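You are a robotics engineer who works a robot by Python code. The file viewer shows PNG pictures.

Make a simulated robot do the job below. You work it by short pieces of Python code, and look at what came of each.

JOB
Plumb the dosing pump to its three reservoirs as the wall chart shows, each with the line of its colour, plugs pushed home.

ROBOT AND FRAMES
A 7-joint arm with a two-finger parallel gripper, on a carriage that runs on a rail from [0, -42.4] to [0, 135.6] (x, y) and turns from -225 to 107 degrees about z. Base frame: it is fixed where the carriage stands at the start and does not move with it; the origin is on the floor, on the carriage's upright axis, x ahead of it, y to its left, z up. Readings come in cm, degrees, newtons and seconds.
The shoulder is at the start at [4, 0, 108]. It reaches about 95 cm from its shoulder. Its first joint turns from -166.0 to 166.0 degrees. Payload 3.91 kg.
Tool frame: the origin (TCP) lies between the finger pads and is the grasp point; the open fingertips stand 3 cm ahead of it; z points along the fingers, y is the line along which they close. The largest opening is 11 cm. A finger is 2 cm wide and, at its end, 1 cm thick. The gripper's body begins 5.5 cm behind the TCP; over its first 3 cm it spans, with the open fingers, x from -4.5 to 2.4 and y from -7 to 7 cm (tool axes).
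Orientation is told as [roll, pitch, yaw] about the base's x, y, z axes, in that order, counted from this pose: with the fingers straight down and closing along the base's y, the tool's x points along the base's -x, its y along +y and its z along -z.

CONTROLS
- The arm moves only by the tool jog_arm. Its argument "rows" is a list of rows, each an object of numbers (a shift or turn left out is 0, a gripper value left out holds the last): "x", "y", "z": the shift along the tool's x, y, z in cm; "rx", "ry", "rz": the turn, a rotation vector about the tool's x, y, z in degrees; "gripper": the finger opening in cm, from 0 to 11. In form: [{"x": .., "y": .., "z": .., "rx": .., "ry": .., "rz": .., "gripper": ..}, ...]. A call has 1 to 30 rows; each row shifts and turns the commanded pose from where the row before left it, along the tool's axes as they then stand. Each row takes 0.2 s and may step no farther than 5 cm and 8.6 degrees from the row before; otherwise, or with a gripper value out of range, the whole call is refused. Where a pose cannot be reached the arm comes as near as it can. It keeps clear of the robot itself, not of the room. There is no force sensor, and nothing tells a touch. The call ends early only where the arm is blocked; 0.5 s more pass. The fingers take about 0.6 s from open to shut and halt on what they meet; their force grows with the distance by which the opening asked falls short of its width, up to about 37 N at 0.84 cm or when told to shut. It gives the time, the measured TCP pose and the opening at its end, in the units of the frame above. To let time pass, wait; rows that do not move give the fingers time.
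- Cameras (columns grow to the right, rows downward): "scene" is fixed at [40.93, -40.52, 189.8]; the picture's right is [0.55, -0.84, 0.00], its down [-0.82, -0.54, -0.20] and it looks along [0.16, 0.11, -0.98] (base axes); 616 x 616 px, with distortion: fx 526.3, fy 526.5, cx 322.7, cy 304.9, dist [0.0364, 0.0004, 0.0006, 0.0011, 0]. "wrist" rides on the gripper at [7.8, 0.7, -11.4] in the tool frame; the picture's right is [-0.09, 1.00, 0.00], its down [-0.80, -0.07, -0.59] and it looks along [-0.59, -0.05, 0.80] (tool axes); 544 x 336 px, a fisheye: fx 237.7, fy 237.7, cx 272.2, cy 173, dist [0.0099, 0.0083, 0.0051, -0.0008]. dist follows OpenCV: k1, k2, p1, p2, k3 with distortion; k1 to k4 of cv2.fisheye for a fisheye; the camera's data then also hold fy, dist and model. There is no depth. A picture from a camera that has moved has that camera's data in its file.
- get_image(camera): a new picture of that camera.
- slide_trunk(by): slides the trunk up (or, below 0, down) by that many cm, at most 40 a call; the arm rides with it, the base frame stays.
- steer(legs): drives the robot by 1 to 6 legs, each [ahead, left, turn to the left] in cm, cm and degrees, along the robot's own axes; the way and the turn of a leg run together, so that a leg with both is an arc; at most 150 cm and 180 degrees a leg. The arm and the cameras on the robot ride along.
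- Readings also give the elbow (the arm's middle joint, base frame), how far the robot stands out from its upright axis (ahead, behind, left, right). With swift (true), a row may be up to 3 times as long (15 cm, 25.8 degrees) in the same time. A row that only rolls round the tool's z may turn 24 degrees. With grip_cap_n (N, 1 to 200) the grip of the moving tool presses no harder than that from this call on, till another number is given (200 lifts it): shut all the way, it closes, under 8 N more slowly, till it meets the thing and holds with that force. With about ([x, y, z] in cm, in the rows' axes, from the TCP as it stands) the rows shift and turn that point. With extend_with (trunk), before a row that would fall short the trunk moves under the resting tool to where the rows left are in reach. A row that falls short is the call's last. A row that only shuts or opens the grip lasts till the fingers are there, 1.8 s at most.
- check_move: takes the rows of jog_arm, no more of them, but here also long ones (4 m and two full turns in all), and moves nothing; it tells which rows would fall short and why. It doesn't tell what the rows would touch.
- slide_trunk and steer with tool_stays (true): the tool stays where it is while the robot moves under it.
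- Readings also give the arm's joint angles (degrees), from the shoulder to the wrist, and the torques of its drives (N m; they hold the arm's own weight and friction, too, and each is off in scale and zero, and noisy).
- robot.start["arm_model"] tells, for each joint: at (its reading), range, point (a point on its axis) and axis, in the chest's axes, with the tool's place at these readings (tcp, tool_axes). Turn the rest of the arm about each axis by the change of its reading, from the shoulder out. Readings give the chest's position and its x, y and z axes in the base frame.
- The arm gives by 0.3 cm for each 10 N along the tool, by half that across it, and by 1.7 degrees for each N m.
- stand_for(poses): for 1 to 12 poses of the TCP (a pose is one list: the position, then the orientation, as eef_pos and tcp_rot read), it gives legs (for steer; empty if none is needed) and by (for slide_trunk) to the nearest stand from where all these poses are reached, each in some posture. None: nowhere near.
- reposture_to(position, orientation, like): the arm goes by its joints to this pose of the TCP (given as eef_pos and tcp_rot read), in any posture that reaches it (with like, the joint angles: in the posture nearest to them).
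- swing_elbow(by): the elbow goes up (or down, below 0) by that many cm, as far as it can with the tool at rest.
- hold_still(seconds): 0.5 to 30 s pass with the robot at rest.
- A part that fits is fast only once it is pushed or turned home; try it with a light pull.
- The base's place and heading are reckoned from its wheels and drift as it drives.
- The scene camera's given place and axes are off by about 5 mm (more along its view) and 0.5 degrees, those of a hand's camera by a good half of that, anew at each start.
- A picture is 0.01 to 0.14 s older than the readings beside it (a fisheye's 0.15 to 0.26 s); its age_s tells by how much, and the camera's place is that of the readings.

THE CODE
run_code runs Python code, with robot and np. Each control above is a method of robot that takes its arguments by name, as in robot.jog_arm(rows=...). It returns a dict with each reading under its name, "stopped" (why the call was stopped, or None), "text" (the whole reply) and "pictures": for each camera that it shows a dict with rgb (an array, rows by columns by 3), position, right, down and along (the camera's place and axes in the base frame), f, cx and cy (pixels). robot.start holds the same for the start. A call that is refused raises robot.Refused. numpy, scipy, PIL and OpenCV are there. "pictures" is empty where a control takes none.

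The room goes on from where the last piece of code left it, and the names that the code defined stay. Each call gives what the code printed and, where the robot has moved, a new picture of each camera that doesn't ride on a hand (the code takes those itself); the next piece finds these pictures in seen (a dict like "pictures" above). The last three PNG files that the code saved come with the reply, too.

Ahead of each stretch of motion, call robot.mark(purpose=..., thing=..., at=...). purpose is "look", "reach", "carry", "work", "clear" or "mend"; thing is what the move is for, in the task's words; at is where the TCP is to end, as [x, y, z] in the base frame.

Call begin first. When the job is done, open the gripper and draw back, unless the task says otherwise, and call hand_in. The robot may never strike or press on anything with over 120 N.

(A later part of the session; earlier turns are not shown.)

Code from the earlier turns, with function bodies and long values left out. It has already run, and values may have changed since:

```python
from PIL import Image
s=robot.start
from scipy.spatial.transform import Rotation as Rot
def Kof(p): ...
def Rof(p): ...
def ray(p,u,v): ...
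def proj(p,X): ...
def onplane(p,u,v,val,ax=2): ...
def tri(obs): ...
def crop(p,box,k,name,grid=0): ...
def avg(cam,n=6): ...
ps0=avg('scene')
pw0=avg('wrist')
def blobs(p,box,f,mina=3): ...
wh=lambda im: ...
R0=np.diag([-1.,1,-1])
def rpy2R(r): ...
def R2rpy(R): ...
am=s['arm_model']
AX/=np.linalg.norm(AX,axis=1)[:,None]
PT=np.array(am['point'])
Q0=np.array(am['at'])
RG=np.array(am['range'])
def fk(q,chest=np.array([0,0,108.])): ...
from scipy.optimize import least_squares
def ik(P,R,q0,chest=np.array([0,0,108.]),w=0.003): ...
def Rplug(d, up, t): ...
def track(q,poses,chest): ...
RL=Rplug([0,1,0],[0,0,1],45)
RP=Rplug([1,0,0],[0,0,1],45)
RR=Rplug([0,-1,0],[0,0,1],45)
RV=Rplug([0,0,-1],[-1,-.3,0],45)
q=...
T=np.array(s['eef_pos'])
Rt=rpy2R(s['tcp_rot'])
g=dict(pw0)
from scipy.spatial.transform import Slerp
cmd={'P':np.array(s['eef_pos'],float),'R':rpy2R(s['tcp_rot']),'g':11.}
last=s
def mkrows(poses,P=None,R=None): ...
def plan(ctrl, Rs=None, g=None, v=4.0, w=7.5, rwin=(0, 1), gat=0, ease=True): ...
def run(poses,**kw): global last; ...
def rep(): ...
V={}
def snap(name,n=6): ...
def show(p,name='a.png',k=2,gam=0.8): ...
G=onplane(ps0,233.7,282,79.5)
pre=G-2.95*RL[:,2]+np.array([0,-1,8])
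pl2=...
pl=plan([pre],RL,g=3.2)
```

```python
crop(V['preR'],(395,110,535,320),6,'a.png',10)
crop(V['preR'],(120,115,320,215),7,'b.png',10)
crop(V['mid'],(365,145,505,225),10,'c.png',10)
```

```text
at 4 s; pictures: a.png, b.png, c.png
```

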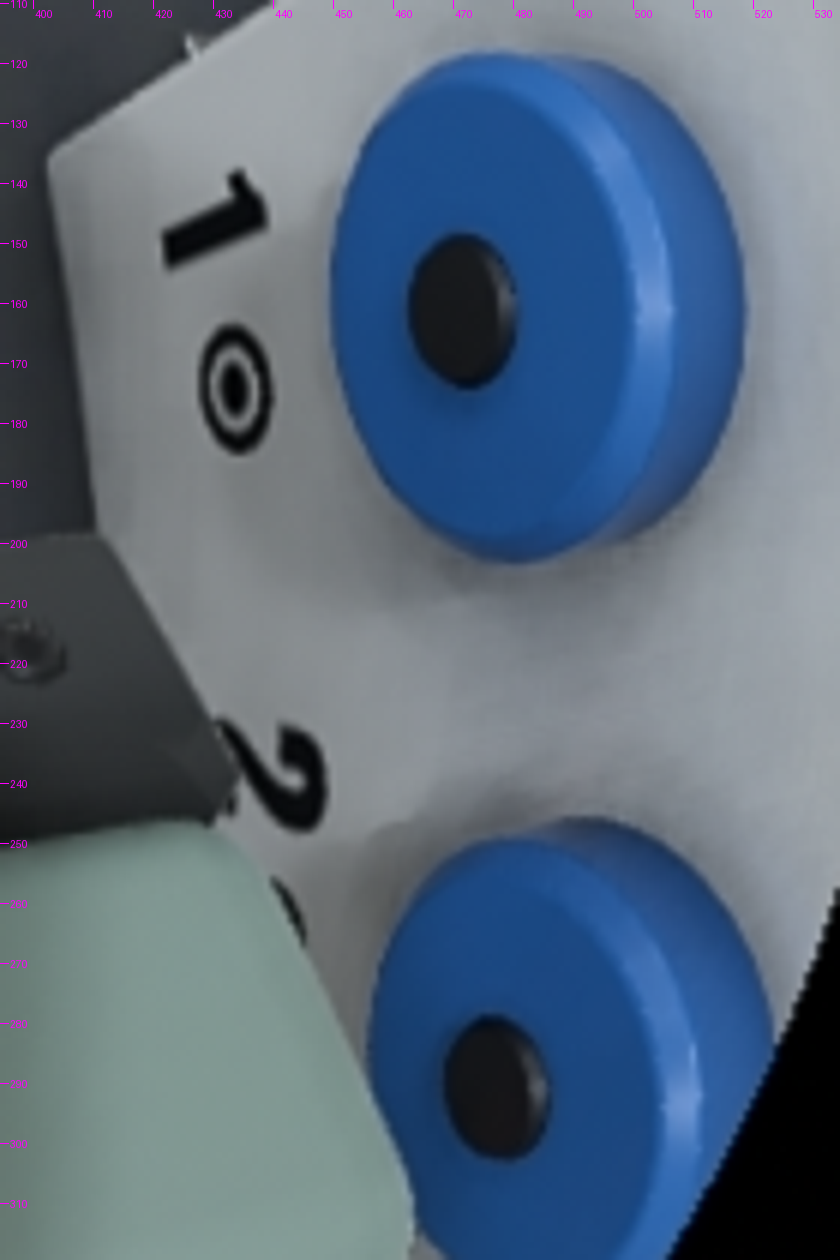

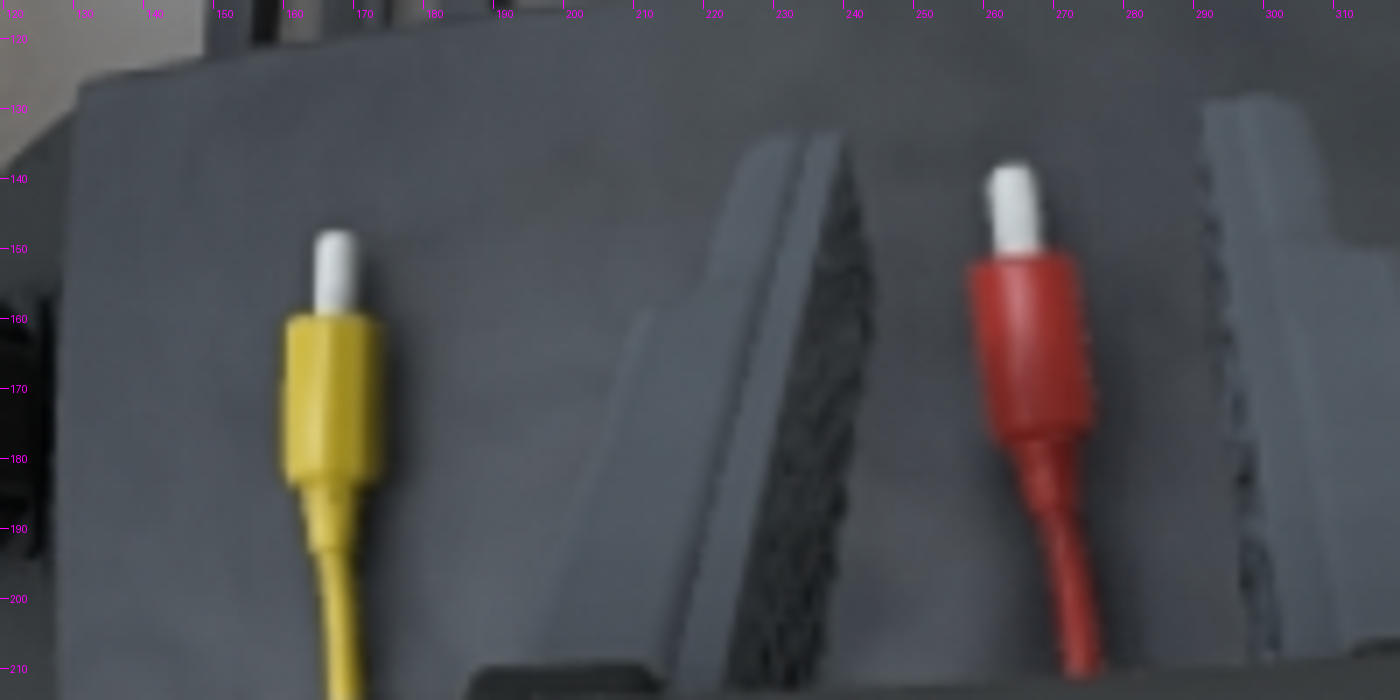

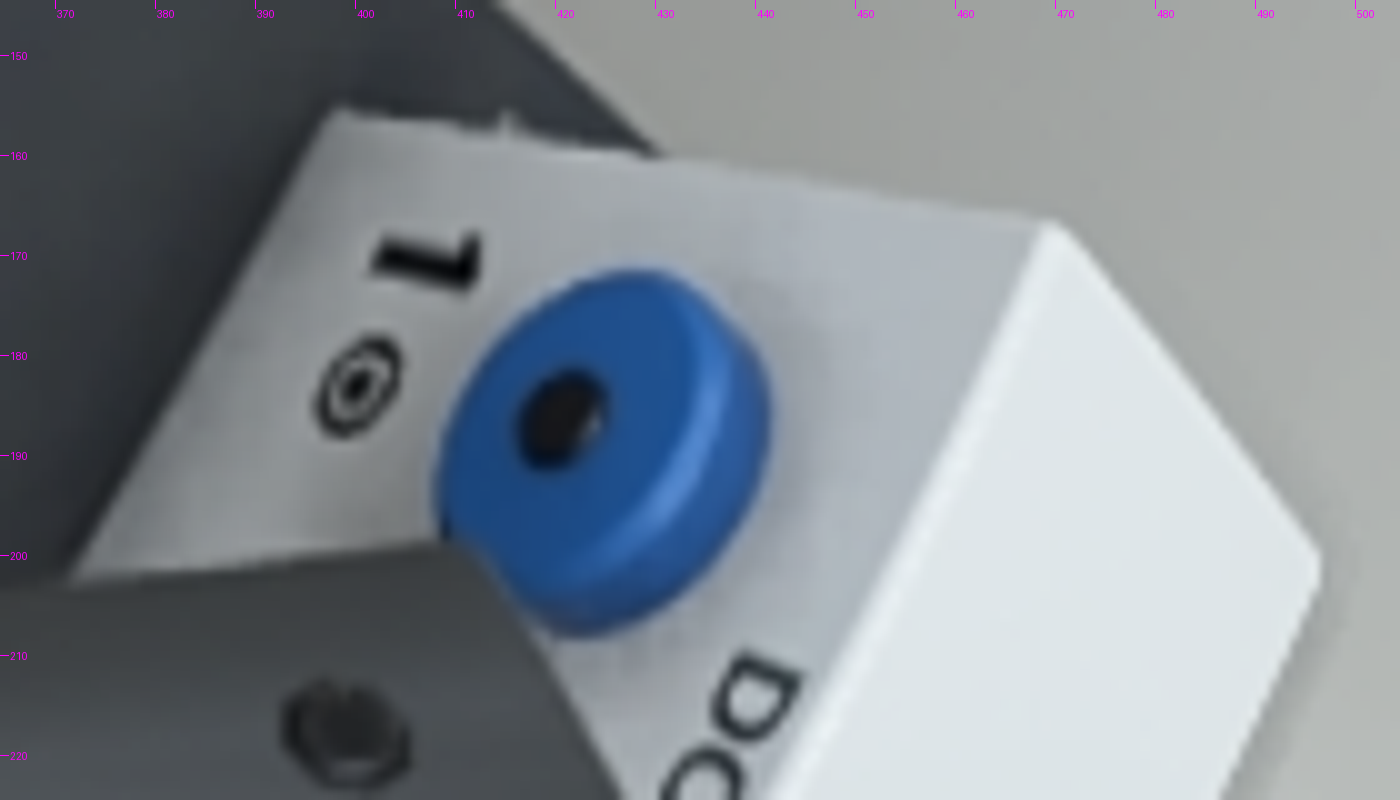

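```python
crop(V['mid'],(250,30,360,140),10,'a.png',10)
crop(ps0,(245,145,405,295),8,'b.png',10)
crop(pw0,(275,170,375,215),14,'c.png',10)
```

```text
at 4 s; pictures: a.png, b.png, c.png
```

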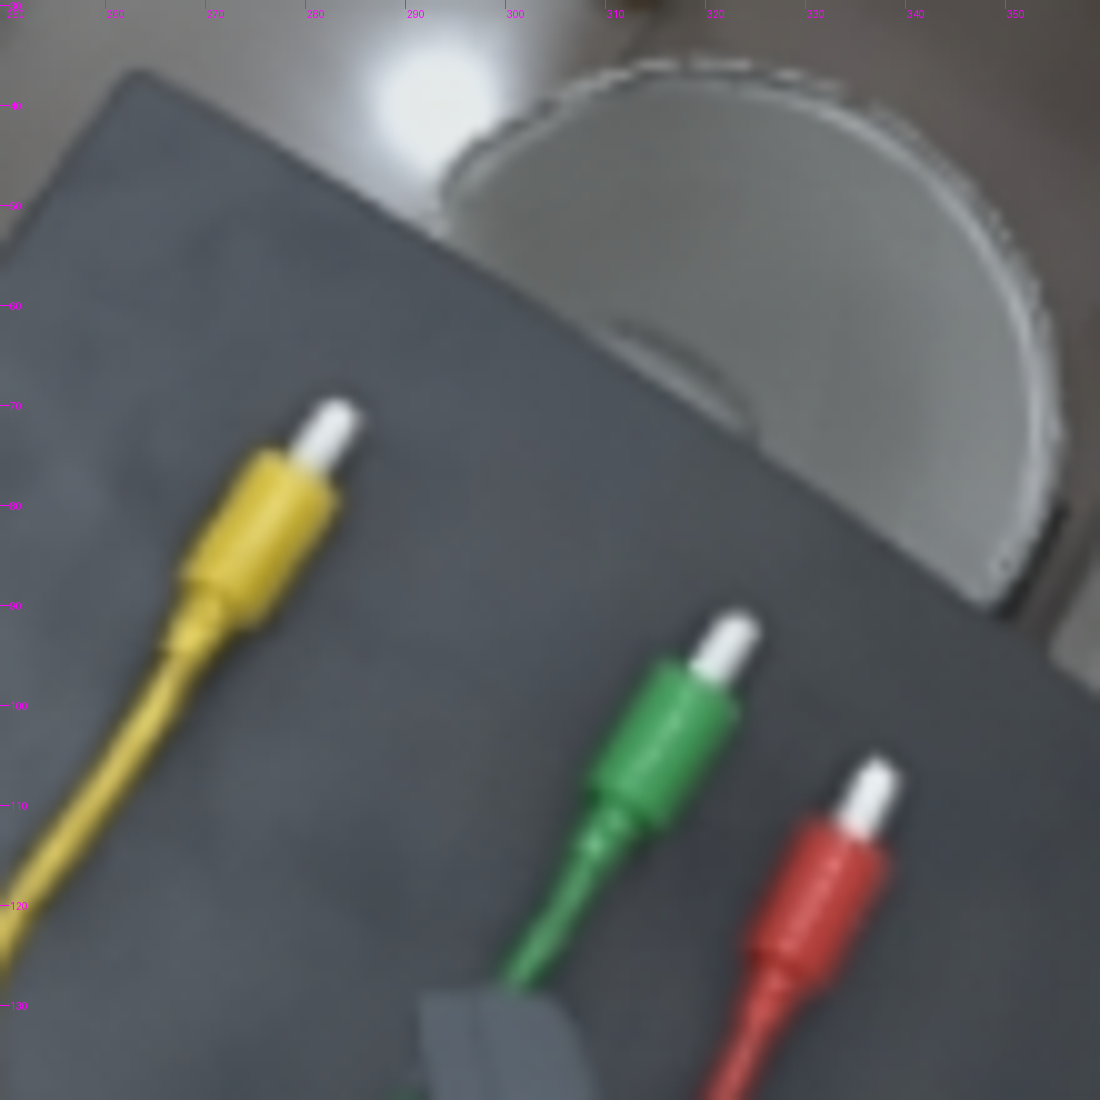

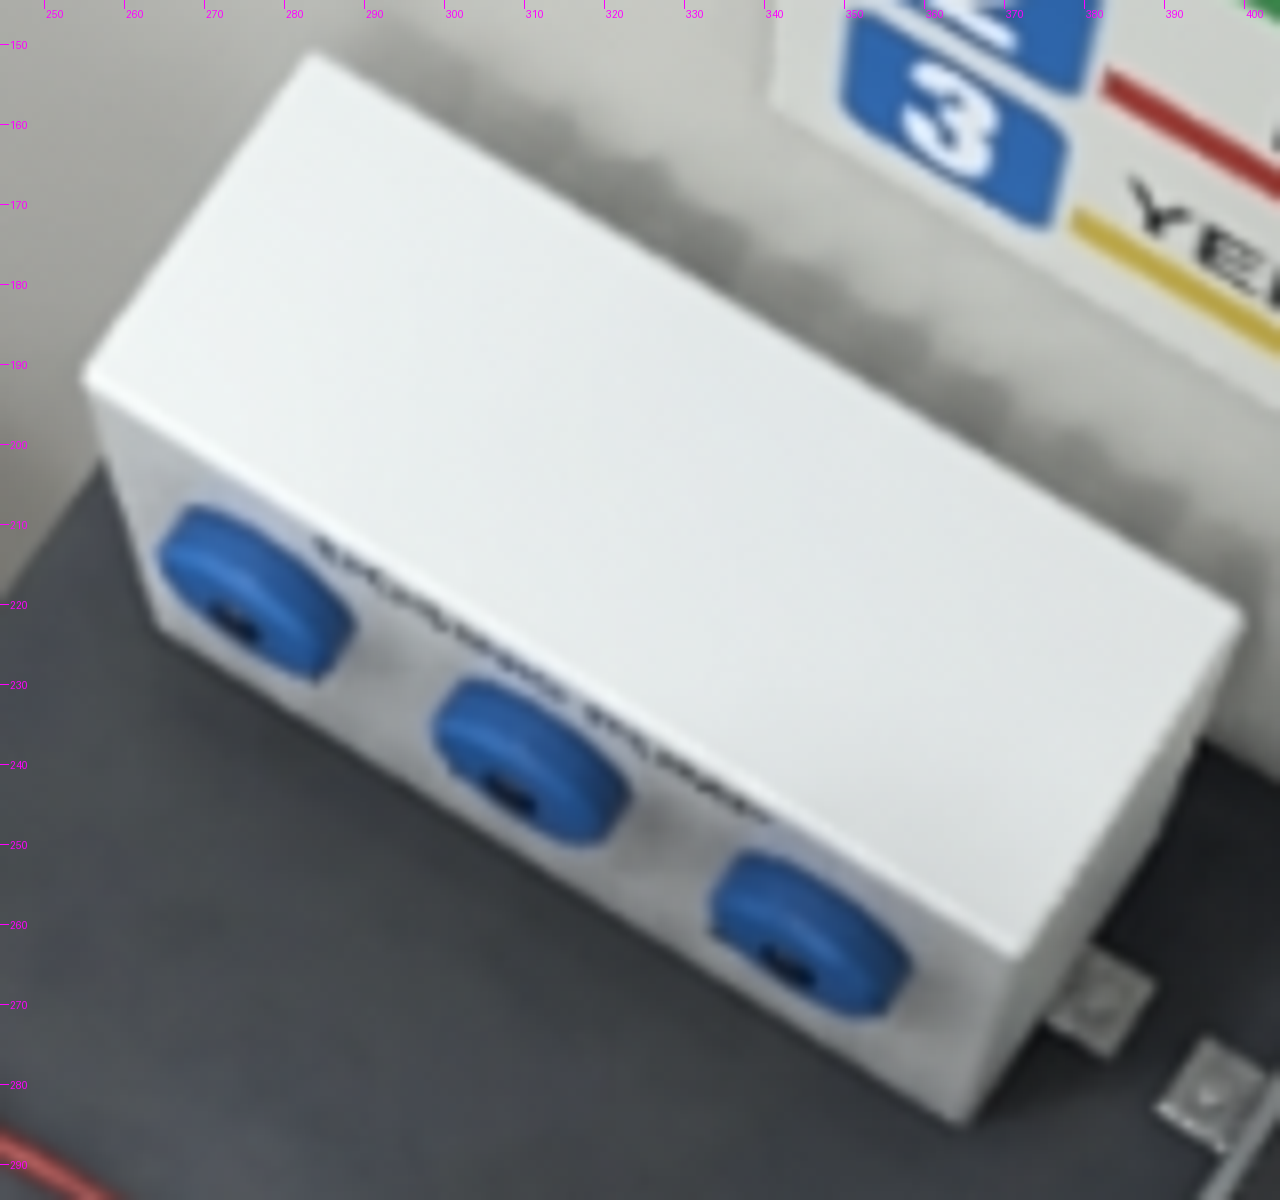

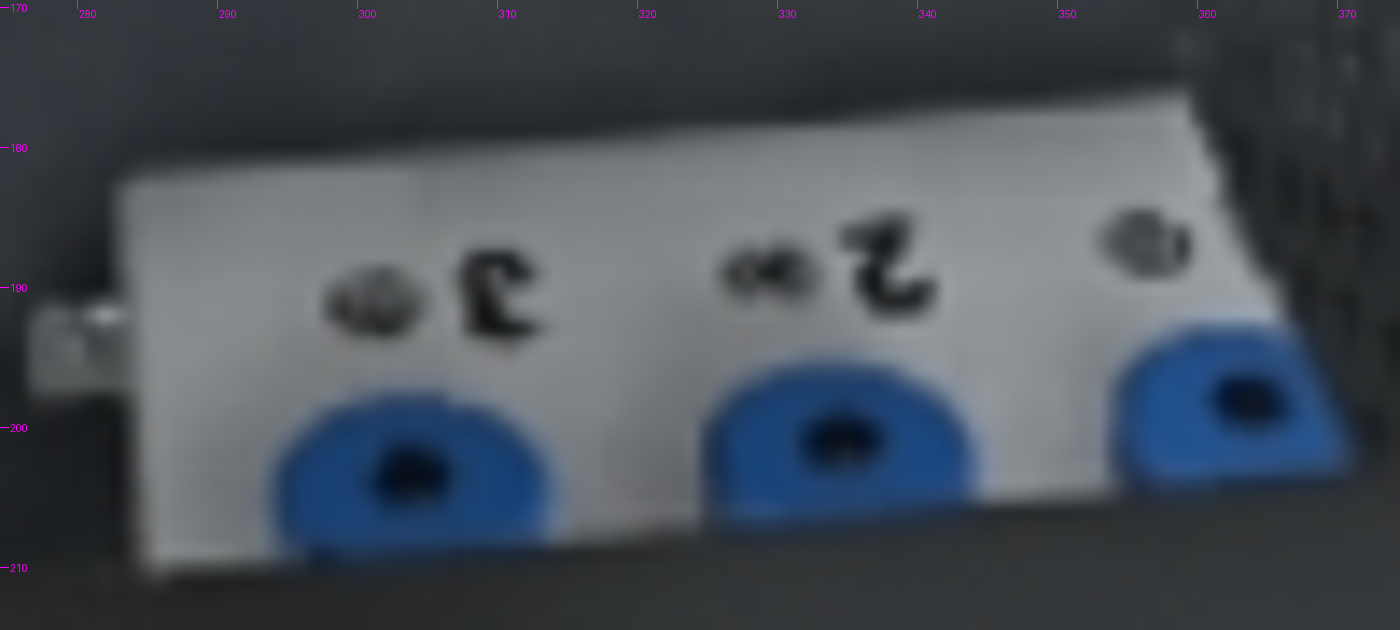

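```python
V['scene']=ps0
OBS={
'preR':dict(Yt=(167.5,147.5),Yb=(167.0,171.4),Rt=(264.1,137.8),Rb=(267.0,163.9),tc=(130.8,126.8),p1=(433.7,174.3),h1=(471.5,161.3),h2=(477.3,290.8),BL=(402.3,135.8)),
'mid':dict(p1=(400.3,183.1),h1=(420.8,186.4),BL=(398,155.2),TL=(469.3,166.3),TLb=(497,200.5),tc=(263,36.1),Yt=(284.1,69.9),Yb=(275.4,83.3),Gt=(324.1,91.1),Gb=(315.8,104),Rt=(338,105.7),Rb=(331.1,119.9)),
'start':dict(p3=(301.3,191.1),p2=(329.5,189),p1=(356.4,186.9),h3=(303.9,203.4),h2=(334.6,200.9),h1=(363.8,198.1),BR=(282.9,182.4),Yt=(381.0,97.6),Yb=(371.9,97.7),Gt=(380.3,122.8),Gb=(371.6,122.9),Rt=(376.3,133.7),tc=(394.5,73.5),Yb2=(146.8,115.7),Gb2=(155.5,134.6),tc2=(120.3,101.3)),
'scene':dict(Rt=(223.4,276.2),Rb=(233.8,282.1),Gt=(211.8,287.1),Gb=(221.9,293.8),Yt=(194.8,316.4),Yb=(204.8,323.1),TL=(254.5,191.6),TLb=(283.6,150.6),BL=(264.3,223),BR=(364.9,285.5),h1=(273.9,222.5),h2=(308.1,243.9),h3=(342.9,265.5),tc=(166,332),Yb2=(443.4,485.0),Gb2=(455.4,456.6),tc2=(464.7,531))}
SIG={'tc':1.0,'tc2':1.0,'TL':.8,'TLb':.8,'BL':.7,'BR':.7}
FING=[(11.01,1,(349.3,126.0)),(11.01,-1,(185.3,138.8)),(3.17,1,(291.4,128.8)),(3.17,-1,(239.9,133.4))]
def corr(p,c):
    q=dict(p);R=Rof(p);q['position']=np.array(p['position'])+R@c[:3];R=R@Rot.from_rotvec(np.radians(c[3:6])).as_matrix();q['right'],q['down'],q['along']=R.T;return q
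def wcorr(p,e):
    q=dict(p);D=Rot.from_rotvec(np.radians(e[3:])).as_matrix();q['position']=p['T']+D@(p['position']-p['T'])+e[:3];q['right'],q['down'],q['along']=(D@Rof(p)).T;return q
st=V['start'];camT=dict(st);camT['position']=st['Rt'].T@(st['position']-st['T']);camT['right'],camT['down'],camT['along']=(st['Rt'].T@Rof(st)).T
print(camT['position'],Rof(camT).round(4))
CAL={}
def BA(extra=None,verbose=True):
    names=sorted({k for o in OBS.values() for k in o if sum(k in oo for oo in OBS.values())>=2})
    views=[v for v in OBS if not v.startswith('scene')]
    X0=np.array([tri([(V[v],*OBS[v][k]) for v in OBS if k in OBS[v]])[0] for k in names])
    def unpack(x): return x[:6],x[6:12],x[12:15],x[15:15+6*len(views)].reshape(-1,6),dict(zip(names,x[15+6*len(views):].reshape(-1,3)))
    def f(x,pr=False):
        cw,cs,fg,E,X=unpack(x);r=[cw[:3]/.3,cw[3:]/.35,cs[:3]/.6,cs[3:]/.5,fg/np.array([.1,.1,.1]),(E[:,:3]/.04).ravel(),(E[:,3:]/.08).ravel()]
        for v in OBS:
            p=corr(V[v],cs) if v.startswith('scene') else wcorr(corr(V[v],cw),E[views.index(v)])
            ks=[k for k in OBS[v] if k in X]
            if not ks: continue
            d=proj(p,[X[k] for k in ks])-np.array([OBS[v][k] for k in ks])
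            if pr: print(v,{k:tuple(np.round(dd,1).tolist()) for k,dd in zip(ks,d)})
            r.append((d/np.array([SIG.get(k,.3) for k in ks])[:,None]).ravel())
        d=proj(corr(camT,cw),[[1+fg[0],sg*(g/2+fg[1]),3+fg[2]] for g,sg,_ in FING])-np.array([u for _,_,u in FING]);r.append(d.ravel()/.5)
        if pr: print('fing',d.round(1).tolist())
        if extra: r.append(np.array(extra(X)))
        return np.concatenate(r)
    x0=np.r_[np.zeros(15+6*len(views)),X0.ravel()];so=least_squares(f,x0,loss='soft_l1',f_scale=2.)
    cw,cs,fg,E,X=unpack(so.x);sd=np.sqrt(np.diag(np.linalg.inv(so.jac.T@so.jac)));S=unpack(sd)
    CAL.update(cw=cw,cs=cs,fg=fg,E=dict(zip(views,E)),X=X)
    if verbose: f(so.x,True)
    print('cw',cw,S[0],'\ncs',cs,'fg',fg,'cost',so.cost)
    for k in names: print(k,X[k],S[4][k])
def ex(X): return [(X[k][2]-X['Rb'][2])/.04 for k in ('Yb','Gb','Yb2','Gb2')]+[(X[k][2]-X['Rb'][2])/.08 for k in ('Yt','Gt','Rt')]+[(X[k][2]-X['h1'][2])/.02 for k in ('h2','h3')]
BA(ex)
```

```text
[  7.92   0.66 -11.25] [[-0.09 -0.8  -0.59]
 [ 1.   -0.07 -0.05]
 [ 0.   -0.59  0.8 ]]
preR {'Yt': (-0.0, -0.2), 'Yb': (-0.0, -0.1), 'Rt': (-0.0, -0.1), 'Rb': (0.1, 0.0), 'tc': (0.2, -0.2), 'p1': (0.0, 0.1), 'h1': (0.1, 0.1), 'h2': (-0.1, -0.1), 'BL': (0.1, -0.1)}
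mid {'p1': (0.2, -0.1), 'h1': (0.1, -0.2), 'BL': (-0.2, 0.2), 'TL': (0.1, -0.1), 'TLb': (0.1, -0.1), 'tc': (-1.0, 0.2), 'Yt': (-0.4, 0.3), 'Yb': (-0.2, 0.1), 'Gt': (-0.2, -0.0), 'Gb': (-0.1, 0.1), 'Rt': (0.1, 0.2), 'Rb': (0.0, -0.1)}
start {'p1': (-0.1, -0.3), 'h3': (-0.0, 0.0), 'h2': (-0.1, 0.1), 'h1': (0.0, 0.1), 'BR': (0.0, 0.0), 'Yt': (0.2, 0.1), 'Yb': (0.1, -0.1), 'Gt': (0.0, 0.1), 'Gb': (-0.1, -0.0), 'Rt': (0.1, -0.0), 'tc': (-0.1, 0.7), 'Yb2': (0.0, -0.1), 'Gb2': (0.1, 0.0), 'tc2': (0.1, 0.1)}
scene {'Rt': (-0.1, 0.2), 'Rb': (-0.0, 0.2), 'Gt': (0.0, -0.2), 'Gb': (-0.2, -0.1), 'Yt': (0.1, -0.1), 'Yb': (0.1, -0.1), 'TL': (0.2, 0.1), 'TLb': (0.2, 0.1), 'BL': (-0.1, -0.0), 'BR': (0.0, 0.0), 'h1': (-0.1, 0.1), 'h2': (0.1, -0.0), 'h3': (-0.0, -0.0), 'tc': (-0.4, -0.3), 'Yb2': (0.0, -0.0), 'Gb2': (0.0, 0.1), 'tc2': (-0.0, 0.1)}
fing [[0.2, -0.2], [0.0, 0.2], [-0.1, 0.2], [0.2, -0.2]]
cw [ 0.38 -0.24  0.2  -0.3   0.08  0.  ] [0.05 0.1  0.13 0.17 0.13 0.17] 
cs [ 0.05  0.18 -0.03 -0.36  0.18  0.3 ] fg [0.02 0.1  0.02] cost 15.778277795241397
BL [67.1  -8.7  80.05] [0.28 0.18 0.52]
BR [ 67.11 -34.66  80.29] [0.27 0.16 0.57]
Gb [ 49.04 -10.15  80.72] [0.06 0.11 0.17]
Gb2 [ 47.12 -68.24  80.72] [0.21 0.17 0.17]
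Gt [49.11 -7.56 80.72] [0.06 0.11 0.18]
Rb [ 52.46 -10.89  80.72] [0.05 0.1  0.16]
Rt [52.33 -8.28 80.71] [0.05 0.1  0.17]
TL [67.35 -8.51 96.36] [0.22 0.17 0.29]
TLb [77.13 -8.59 96.61] [0.24 0.18 0.28]
Yb [ 42.   -10.8   80.72] [0.05 0.1  0.16]
Yb2 [ 41.2  -68.94  80.72] [0.2  0.18 0.17]
Yt [42.01 -8.23 80.71] [0.06 0.11 0.16]
h1 [ 65.47 -13.54  91.38] [0.08 0.1  0.16]
h2 [ 65.51 -21.58  91.38] [0.09 0.09 0.16]
h3 [ 65.5  -29.59  91.38] [0.11 0.1  0.16]
p1 [ 67.11 -13.54  84.69] [0.23 0.1  0.35]
tc [36.02 -4.66 79.67] [0.14 0.18 0.31]
tc2 [ 36.06 -77.12  79.03] [0.27 0.43 0.8 ]
at 4 s; pictures: none, as the robot has not moved
```

```python
def grasp_pose(b,t,zax,back=0.45,clear=0.12,rad=0.75):
    d=np.array(t)-np.array(b);d[2]=0;d/=np.linalg.norm(d);R=Rplug(d,[0,0,1],45)
    P=np.array(b)-d*(back+1.414);P[2]=zax-rad+clear+2.83;return P,R
X=CAL['X'];Pg,Rg=grasp_pose(X['Rb'],X['Rt'],80.72);print(Pg,R2rpy(Rg))
run(plan([Pg+[0,0,1.8]],Rg,g=2.5,v=2.5));p=snap('nearR');show(p,'a.png');crop(p,(200,80,330,215),9,'b.png',10)
pc=corr(p,CAL['cw']);print({k:proj(pc,v)[0].round(1).tolist() for k,v in X.items()})
crop(p,(440,110,544,260),8,'c.png',10)
```

```text
[ 52.56 -12.75  82.92] [  0.    45.   -87.05]
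t 4.9 pos [52.43, -12.78, 84.68] err [-0.13 -0.03 -0.04] [-0.    0.    0.05] gap 2.48 q [36.6, 55.0, 10.8, 92.0, 32.0, 63.7, 36.3] chest [-0.08, 0.05, 107.99] tq [0.24, -23.57, 1.47, -4.45, 0.65, 0.63, -0.06]
{'BL': [435.4, 130.6], 'BR': [422.0, 392.6], 'Gb': [228.6, 145.0], 'Gb2': [241.4, 528.3], 'Gt': [230.7, 113.9], 'Rb': [272.9, 153.1], 'Rt': [270.9, 120.6], 'TL': [615.7, 16.9], 'TLb': [663.1, 66.6], 'Yb': [150.0, 156.5], 'Yb2': [205.4, 523.4], 'Yt': [153.1, 127.8], 'h1': [545.6, 159.7], 'h2': [539.3, 330.4], 'h3': [495.9, 445.5], 'p1': [477.9, 177.6], 'tc': [116.3, 104.0], 'tc2': [187.2, 523.6]}
at 5 s; pictures: scene, a.png, b.png, c.png
```

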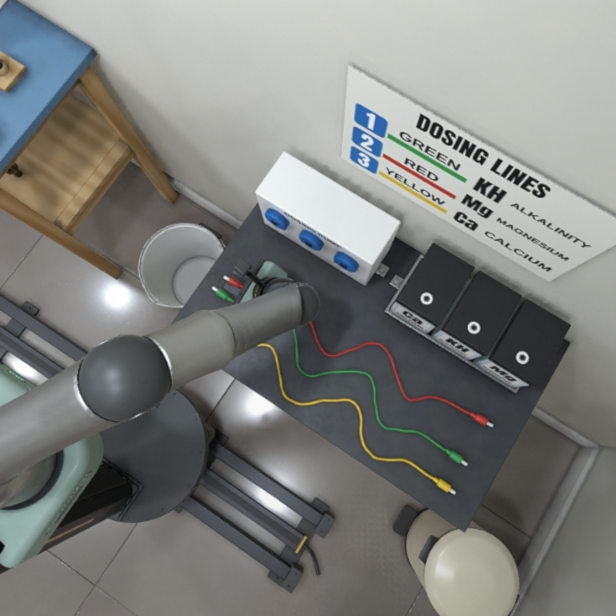

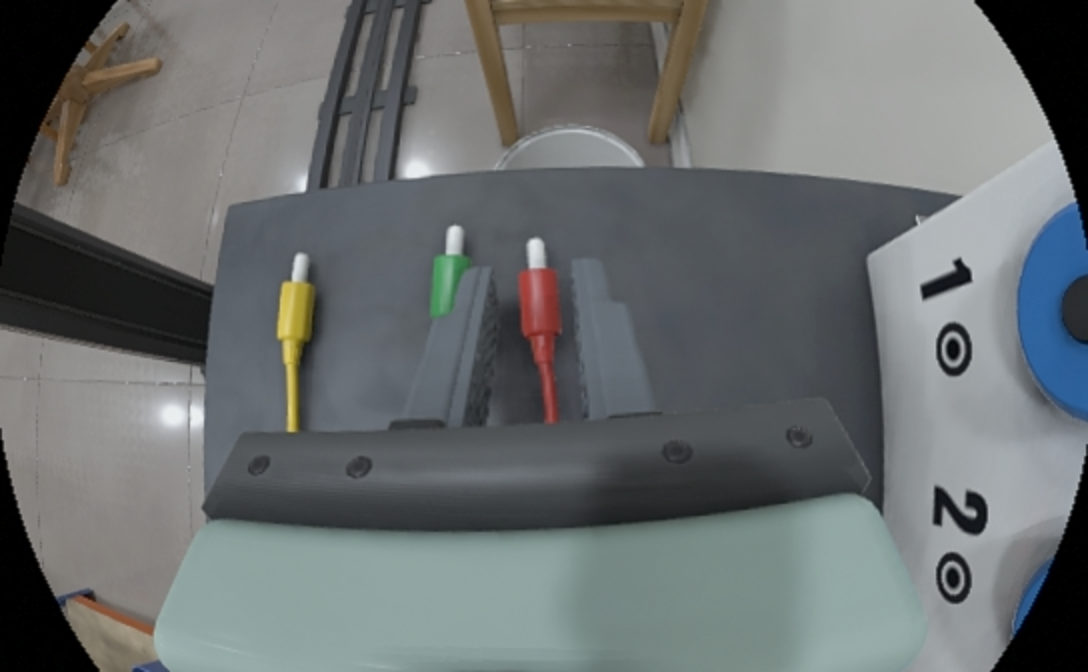

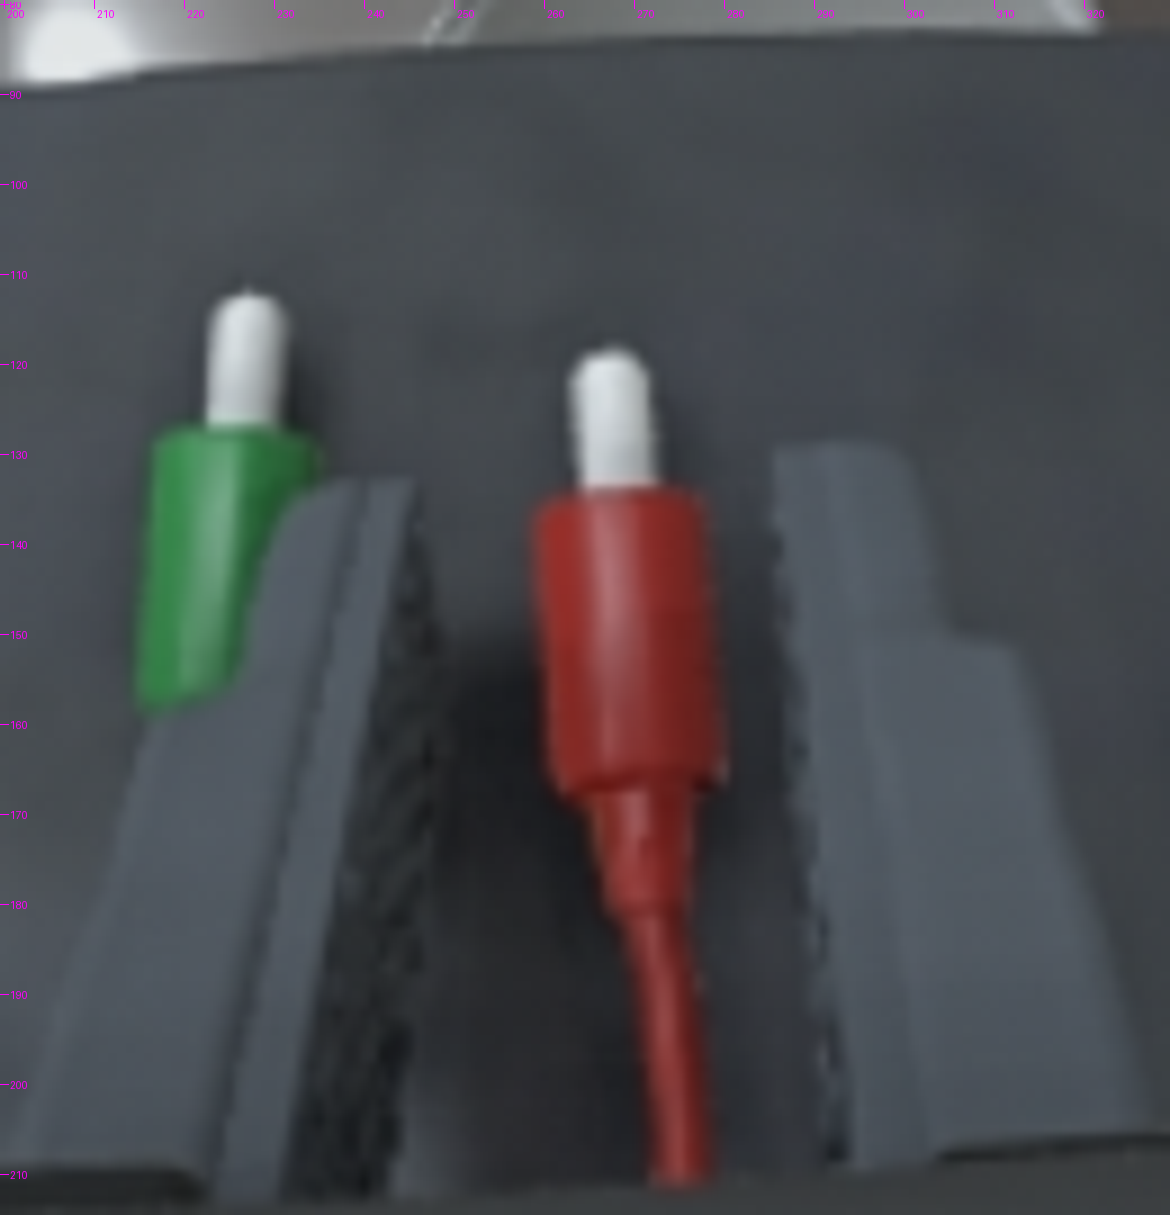

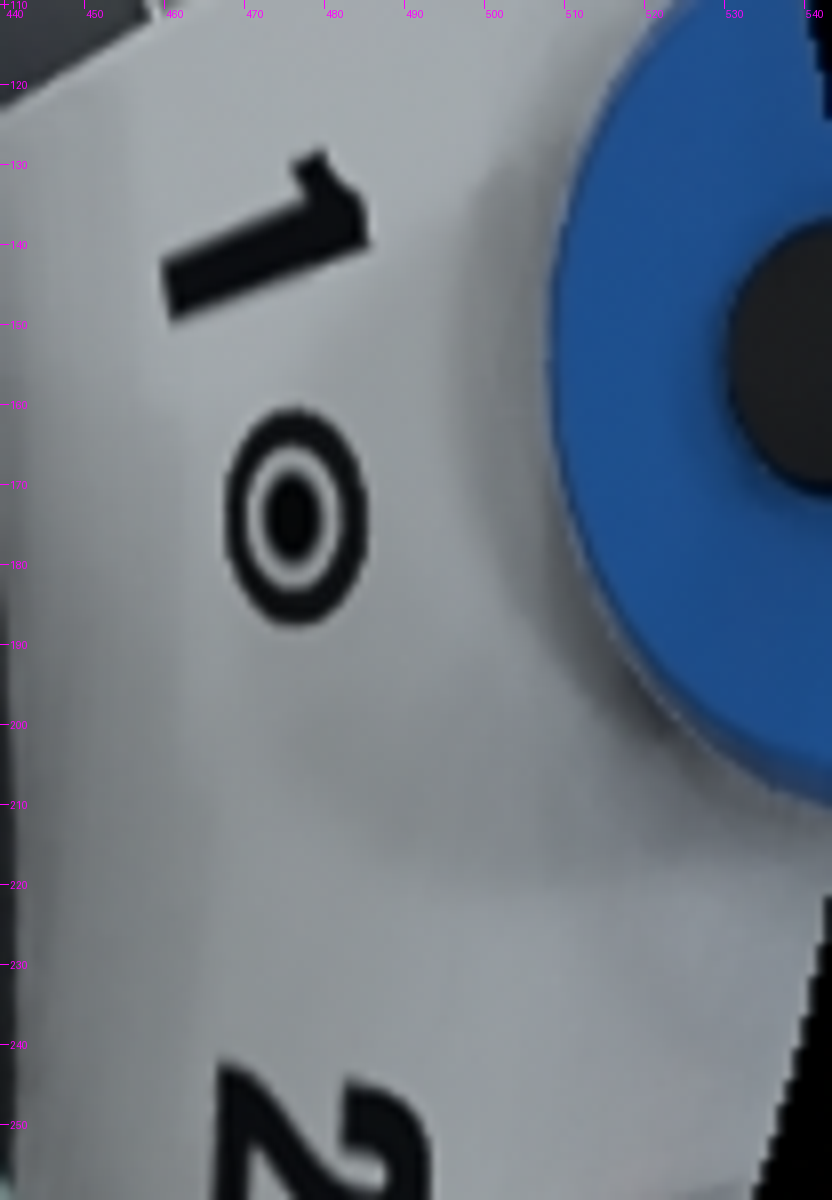

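```python
np.set_printoptions(precision=3,suppress=True)
Rc0=Rof(camT)
for k,p in V.items():
    if k.startswith('scene'): continue
    print(k,p['Rt'].T@(p['position']-p['T']),np.degrees(Rot.from_matrix(Rc0.T@p['Rt'].T@Rof(p)).as_rotvec()),'| cmd',p['cR'].T@(p['position']-p['cP']),np.degrees(Rot.from_matrix(Rc0.T@p['cR'].T@Rof(p)).as_rotvec()))
for i in range(3):
    w=robot.get_image(camera='wrist');print(w.keys(),w['pictures']['wrist']['position'],w['pictures']['wrist']['along'])
print(last['text'])
print(seen['scene']['position'])
crop(V['nearR'],(105,95,175,195),10,'a.png',10);crop(V['nearR'],(425,110,505,320),6,'b.png',10)
```

```text
start [  7.92   0.66 -11.25] [-0. -0. -0.] | cmd [  7.92   0.66 -11.25] [-0. -0. -0.]
mid [  7.837   0.817 -11.392] [-0.013  0.026 -0.001] | cmd [  8.1     1.026 -11.354] [-0.061 -0.241 -0.044]
preR [  7.711   0.604 -11.338] [ 0.077  0.082 -0.108] | cmd [  7.744   0.47  -11.297] [-0.099  0.271  0.119]
nearR [  7.904   0.545 -11.315] [ 0.037 -0.102 -0.057] | cmd [  7.862   0.418 -11.301] [ 0.034 -0.109 -0.104]
dict_keys(['stopped', 'text', 'taken', 'pictures']) [ 53.1  -15.16  98.27] [-0.063  0.147 -0.987]
dict_keys(['stopped', 'text', 'taken', 'pictures']) [ 53.1  -15.16  98.27] [-0.063  0.147 -0.987]
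dict_keys(['stopped', 'text', 'taken', 'pictures']) [ 53.1  -15.16  98.27] [-0.063  0.147 -0.987]
time: 4.9
eef_pos: [52.43, -12.78, 84.68]
tcp_rot: [0.0, 45.0, -87.0]
finger_gap: 2.48
joint angles: [36.6, 55.0, 10.8, 92.0, 32.0, 63.7, 36.3]
joint torques: [0.24, -23.57, 1.47, -4.45, 0.65, 0.63, -0.06]
elbow: [30.98, -19.35, 126.48]
joints allow a turn about the tool's z of: [150.0, -280.0]
trunk travel left (down, up): [-52.5, 6.5]
robot x, y, heading: [-0.19, -0.14, 0.1]
stands out: [58.8, 20.9, 156.6, 63.4]
chest position: [-0.08, 0.05, 107.99]
chest axes: [[1.0, 0.0, 0.0001], [0.0, 1.0, -0.0001], [-0.0001, 0.0001, 1.0]]
[ 40.93 -40.52 189.8 ]
at 5 s; pictures: a.png, b.png
```

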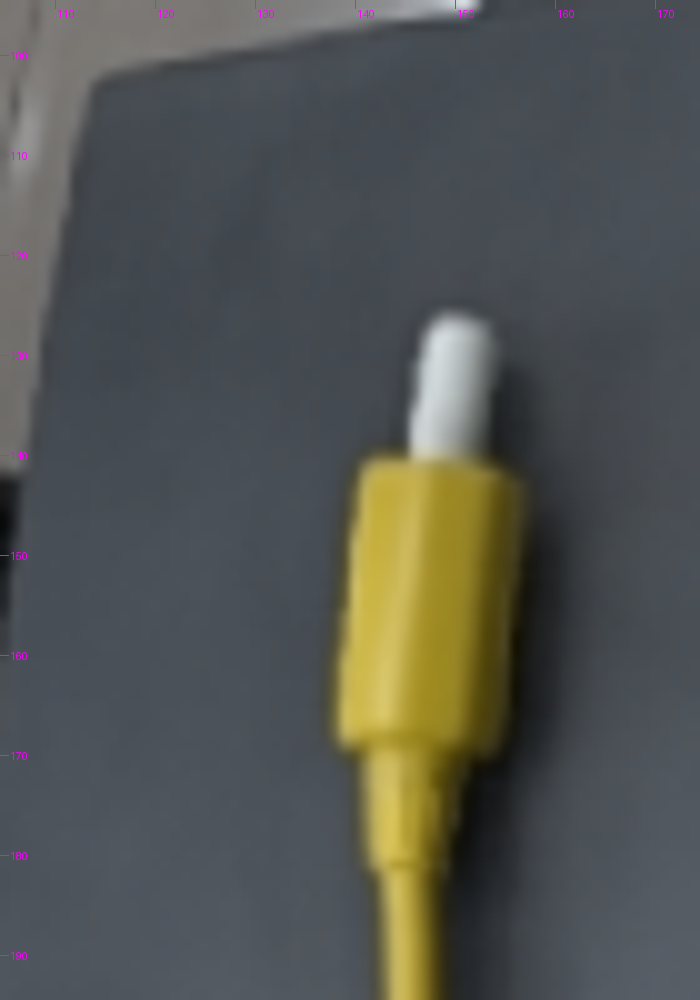

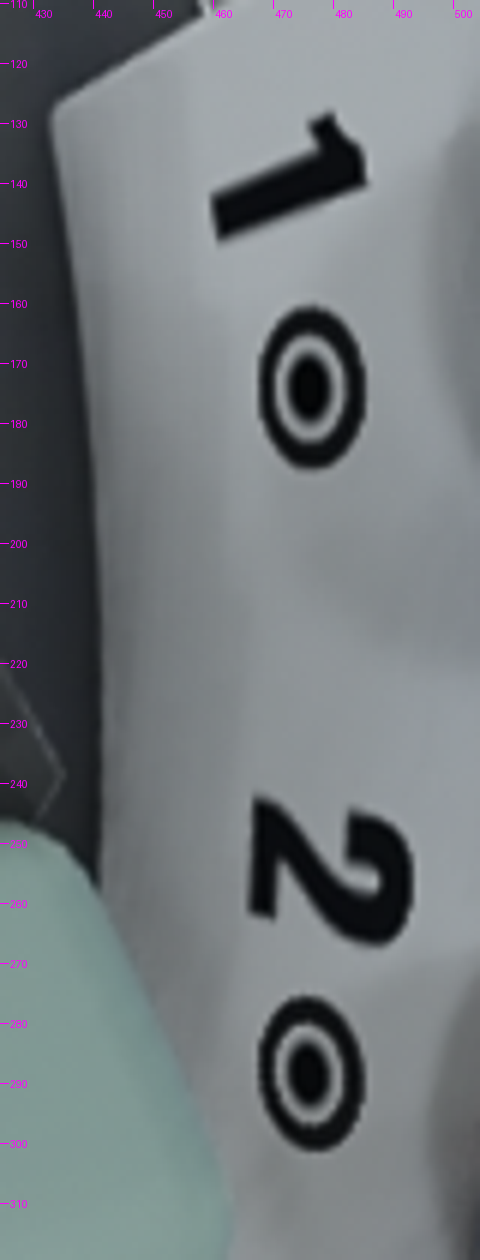

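```python
M0=np.array([7.82,0.67,-11.36])
Rm=Rot.from_matrix(np.array([p['Rt'].T@Rof(p) for k,p in V.items() if not k.startswith('scene')])).mean().as_matrix()
camT['position']=M0;camT['right'],camT['down'],camT['along']=Rm.T
def fuse(p):
    if 'raw' in p: return p
    p['raw']=(p['T'].copy(),p['Rt'].copy(),np.array(p['position']),Rof(p))
    R=Rot.from_matrix(np.array([p['Rt'],Rof(p)@Rm.T])).mean().as_matrix()
    T=(p['T']+p['position']-R@M0)/2
    p['T'],p['Rt']=T,R;p['position']=T+R@M0;p['right'],p['down'],p['along']=(R@Rm).T;return p
for k,p in V.items():
    if not k.startswith('scene'): fuse(p);print(k,p['T']-p['cP'],np.degrees(Rot.from_matrix(p['Rt']@p['cR'].T).as_rotvec()))
_snap=snap
def snap(name,n=6): return fuse(_snap(name,n))
OBS['nearR']=dict(Rt=(267.1,118.3),Rb=(269.4,150.6),Gt=(227.2,112.1),Yt=(150.3,126.0),Yb=(147.4,155.0),tc=(113.8,102.2),p1=(476.2,174.0),p2=(476.2,288.4),BL=(432.8,127.2))
FING+=[(2.48,1,(285.5,129.1)),(2.48,-1,(245.7,132.7))]
def BA(extra=None,verbose=True,show=None):
    names=sorted({k for o in OBS.values() for k in o if sum(k in oo for oo in OBS.values())>=2})
    views=[v for v in OBS if not v.startswith('scene')]
    X0=np.array([CAL['X'][k] if k in CAL['X'] else tri([(V[v],*OBS[v][k]) for v in OBS if k in OBS[v]])[0] for k in names])
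    def unpack(x): return x[:6],x[6:12],x[12:15],x[15:15+6*len(views)].reshape(-1,6),dict(zip(names,x[15+6*len(views):].reshape(-1,3)))
    def f(x,pr=False):
        cw,cs,fg,E,X=unpack(x);r=[cw[:3]/.3,cw[3:]/.35,cs[:3]/.6,cs[3:]/.5,fg/np.array([.1,.1,.1]),(E[:,:3]/.07).ravel(),(E[:,3:]/.07).ravel()]
        for v in OBS:
            p=corr(V[v],cs) if v.startswith('scene') else wcorr(corr(V[v],cw),E[views.index(v)])
            ks=[k for k in OBS[v] if k in X]
            if not ks: continue
            d=proj(p,[X[k] for k in ks])-np.array([OBS[v][k] for k in ks])
            if pr: print(v,'' if v.startswith('scene') else E[views.index(v)],{k:tuple(np.round(dd,1).tolist()) for k,dd in zip(ks,d) if abs(dd).max()>.35})
            r.append((d/np.array([SIG.get(k,.3) for k in ks])[:,None]).ravel())
        d=proj(corr(camT,cw),[[1+fg[0],sg*(g/2+fg[1]),3+fg[2]] for g,sg,_ in FING])-np.array([u for _,_,u in FING]);r.append(d.ravel()/.5)
        if pr: print('fing',d.round(1).tolist())
        if extra: r.append(np.array(extra(X)))
        return np.concatenate(r)
    x0=np.r_[CAL['cw'],CAL['cs'],np.zeros(3+6*len(views)),X0.ravel()];so=least_squares(f,x0,loss='soft_l1',f_scale=2.,max_nfev=15)
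    cw,cs,fg,E,X=unpack(so.x);sd=np.sqrt(np.diag(np.linalg.inv(so.jac.T@so.jac)));S=unpack(sd)
    CAL.update(cw=cw,cs=cs,fg=fg,E=dict(zip(views,E)),X=X)
    if verbose: f(so.x,True)
    print('cw',cw,S[0],'\ncs',cs,'fg',fg,'cost',so.cost)
    for k in (show or names): print(k,X[k],S[4][k])
def cam(v): return corr(V[v],CAL['cs']) if v.startswith('scene') else wcorr(corr(V[v],CAL['cw']),CAL['E'].get(v,np.zeros(6)))
def ex(X): return [(X[k][2]-X['Rb'][2])/.04 for k in ('Yb','Gb','Yb2','Gb2')]+[(X[k][2]-X['Rb'][2])/.08 for k in ('Yt','Gt','Rt')]+[(X[k][2]-X['h1'][2])/.02 for k in ('h2','h3')]+[(X['p2'][2]-X['p1'][2])/.01]+list(((X['p2']-X['p1'])-(X['h2']-X['h1']))/.03)
BA(ex)
```

```text
start [-0.049 -0.005 -0.054] [ 0.01  -0.014 -0.017]
mid [0.024 0.312 0.145] [-0.186  0.187 -0.021]
preR [-0.118 -0.021 -0.062] [-0.176 -0.188 -0.216]
nearR [-0.199  0.016 -0.026] [0.007 0.05  0.063]
preR [-0.011  0.021  0.013  0.02  -0.009 -0.039] {}
mid [-0.019 -0.036  0.004 -0.056 -0.023  0.1  ] {'p1': (0.4, -0.2), 'h1': (0.4, -0.4), 'TLb': (0.2, -0.4), 'tc': (-1.0, 0.3), 'Yt': (-0.4, 0.3)}
start [-0.017  0.005 -0.011  0.017  0.023 -0.012] {'p2': (-0.4, 0.0), 'tc': (-0.0, 0.7)}
scene  {'tc': (-0.5, -0.4)}
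nearR [ 0.14  -0.115 -0.058  0.008  0.015 -0.071] {'tc': (0.2, 0.5), 'p1': (-0.0, 0.5), 'BL': (0.4, 0.6)}
fing [[-0.1, -0.2], [0.1, 0.1], [-0.4, 0.1], [0.3, -0.3], [0.3, 0.2], [-0.4, -0.1]]
cw [ 0.368 -0.215  0.231 -0.264  0.115  0.05 ] [0.046 0.107 0.132 0.166 0.134 0.168] 
cs [ 0.053  0.178 -0.037 -0.362  0.174  0.286] fg [-0.1    0.094 -0.069] cost 26.422049864778224
BL [67.07  -8.671 80.035] [0.239 0.155 0.396]
BR [ 67.109 -34.661  80.29 ] [0.275 0.164 0.573]
Gb [ 49.018 -10.155  80.726] [0.066 0.111 0.163]
Gb2 [ 47.119 -68.251  80.726] [0.205 0.179 0.163]
Gt [49.074 -7.585 80.734] [0.059 0.11  0.166]
Rb [ 52.434 -10.889  80.727] [0.057 0.101 0.159]
Rt [52.289 -8.287 80.723] [0.058 0.107 0.169]
TL [67.344 -8.525 96.347] [0.229 0.177 0.293]
TLb [77.128 -8.611 96.606] [0.248 0.181 0.285]
Yb [ 41.991 -10.812  80.721] [0.062 0.109 0.16 ]
Yb2 [ 41.193 -68.944  80.729] [0.2   0.187 0.163]
Yt [41.998 -8.229 80.729] [0.064 0.112 0.161]
h1 [ 65.477 -13.527  91.356] [0.088 0.102 0.16 ]
h2 [ 65.53  -21.619  91.357] [0.097 0.099 0.16 ]
h3 [ 65.498 -29.595  91.357] [0.117 0.109 0.161]
p1 [ 67.187 -13.526  84.588] [0.111 0.099 0.191]
p2 [ 67.245 -21.658  84.589] [0.122 0.1   0.191]
tc [36.006 -4.644 79.685] [0.144 0.165 0.253]
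tc2 [ 36.059 -77.121  79.033] [0.271 0.432 0.797]
at 5 s; pictures: none, as the robot has not moved
```

```python
X=CAL['X'];Pg,Rg=grasp_pose(X['Rb'],X['Rt'],80.73,clear=0.1)
true=V['nearR']['T']+CAL['E']['nearR'][:3];OFF=true-cmd['P'];print(Pg,true,OFF)
run([(Pg-OFF+[0,0,.5],Rg,None),(Pg-OFF,Rg,None),(Pg-OFF,Rg,None)]);p=snap('atR')
run([(cmd['P'],cmd['R'],0.)]);p=snap('gripR');crop(V['atR'],(215,80,325,215),8,'a.png',10);crop(p,(215,80,325,215),8,'b.png',10)
```

```text
[ 52.538 -12.75   82.91 ] [ 52.499 -12.851  84.636] [-0.059 -0.099 -0.084]
t 5.8 pos [52.51, -12.63, 83.01] err [-0.087  0.021  0.016] [ 0.    -0.    -0.303] gap 2.48 q [36.3, 57.1, 10.7, 91.1, 32.1, 62.6, 35.7] chest [-0.07, 0.04, 107.98] tq [0.82, -23.73, 1.64, -4.39, 0.67, 0.61, -0.08]
t 6.5 pos [52.51, -12.63, 83.01] err [-0.087  0.021  0.016] [-0.104  0.065 -0.232] gap 1.34 q [36.3, 57.1, 10.7, 91.1, 32.1, 62.6, 35.7] chest [-0.07, 0.04, 107.98] tq [0.64, -23.08, 1.46, -4.62, 0.6, 0.72, -0.07]
at 6 s; pictures: scene, a.png, b.png
```

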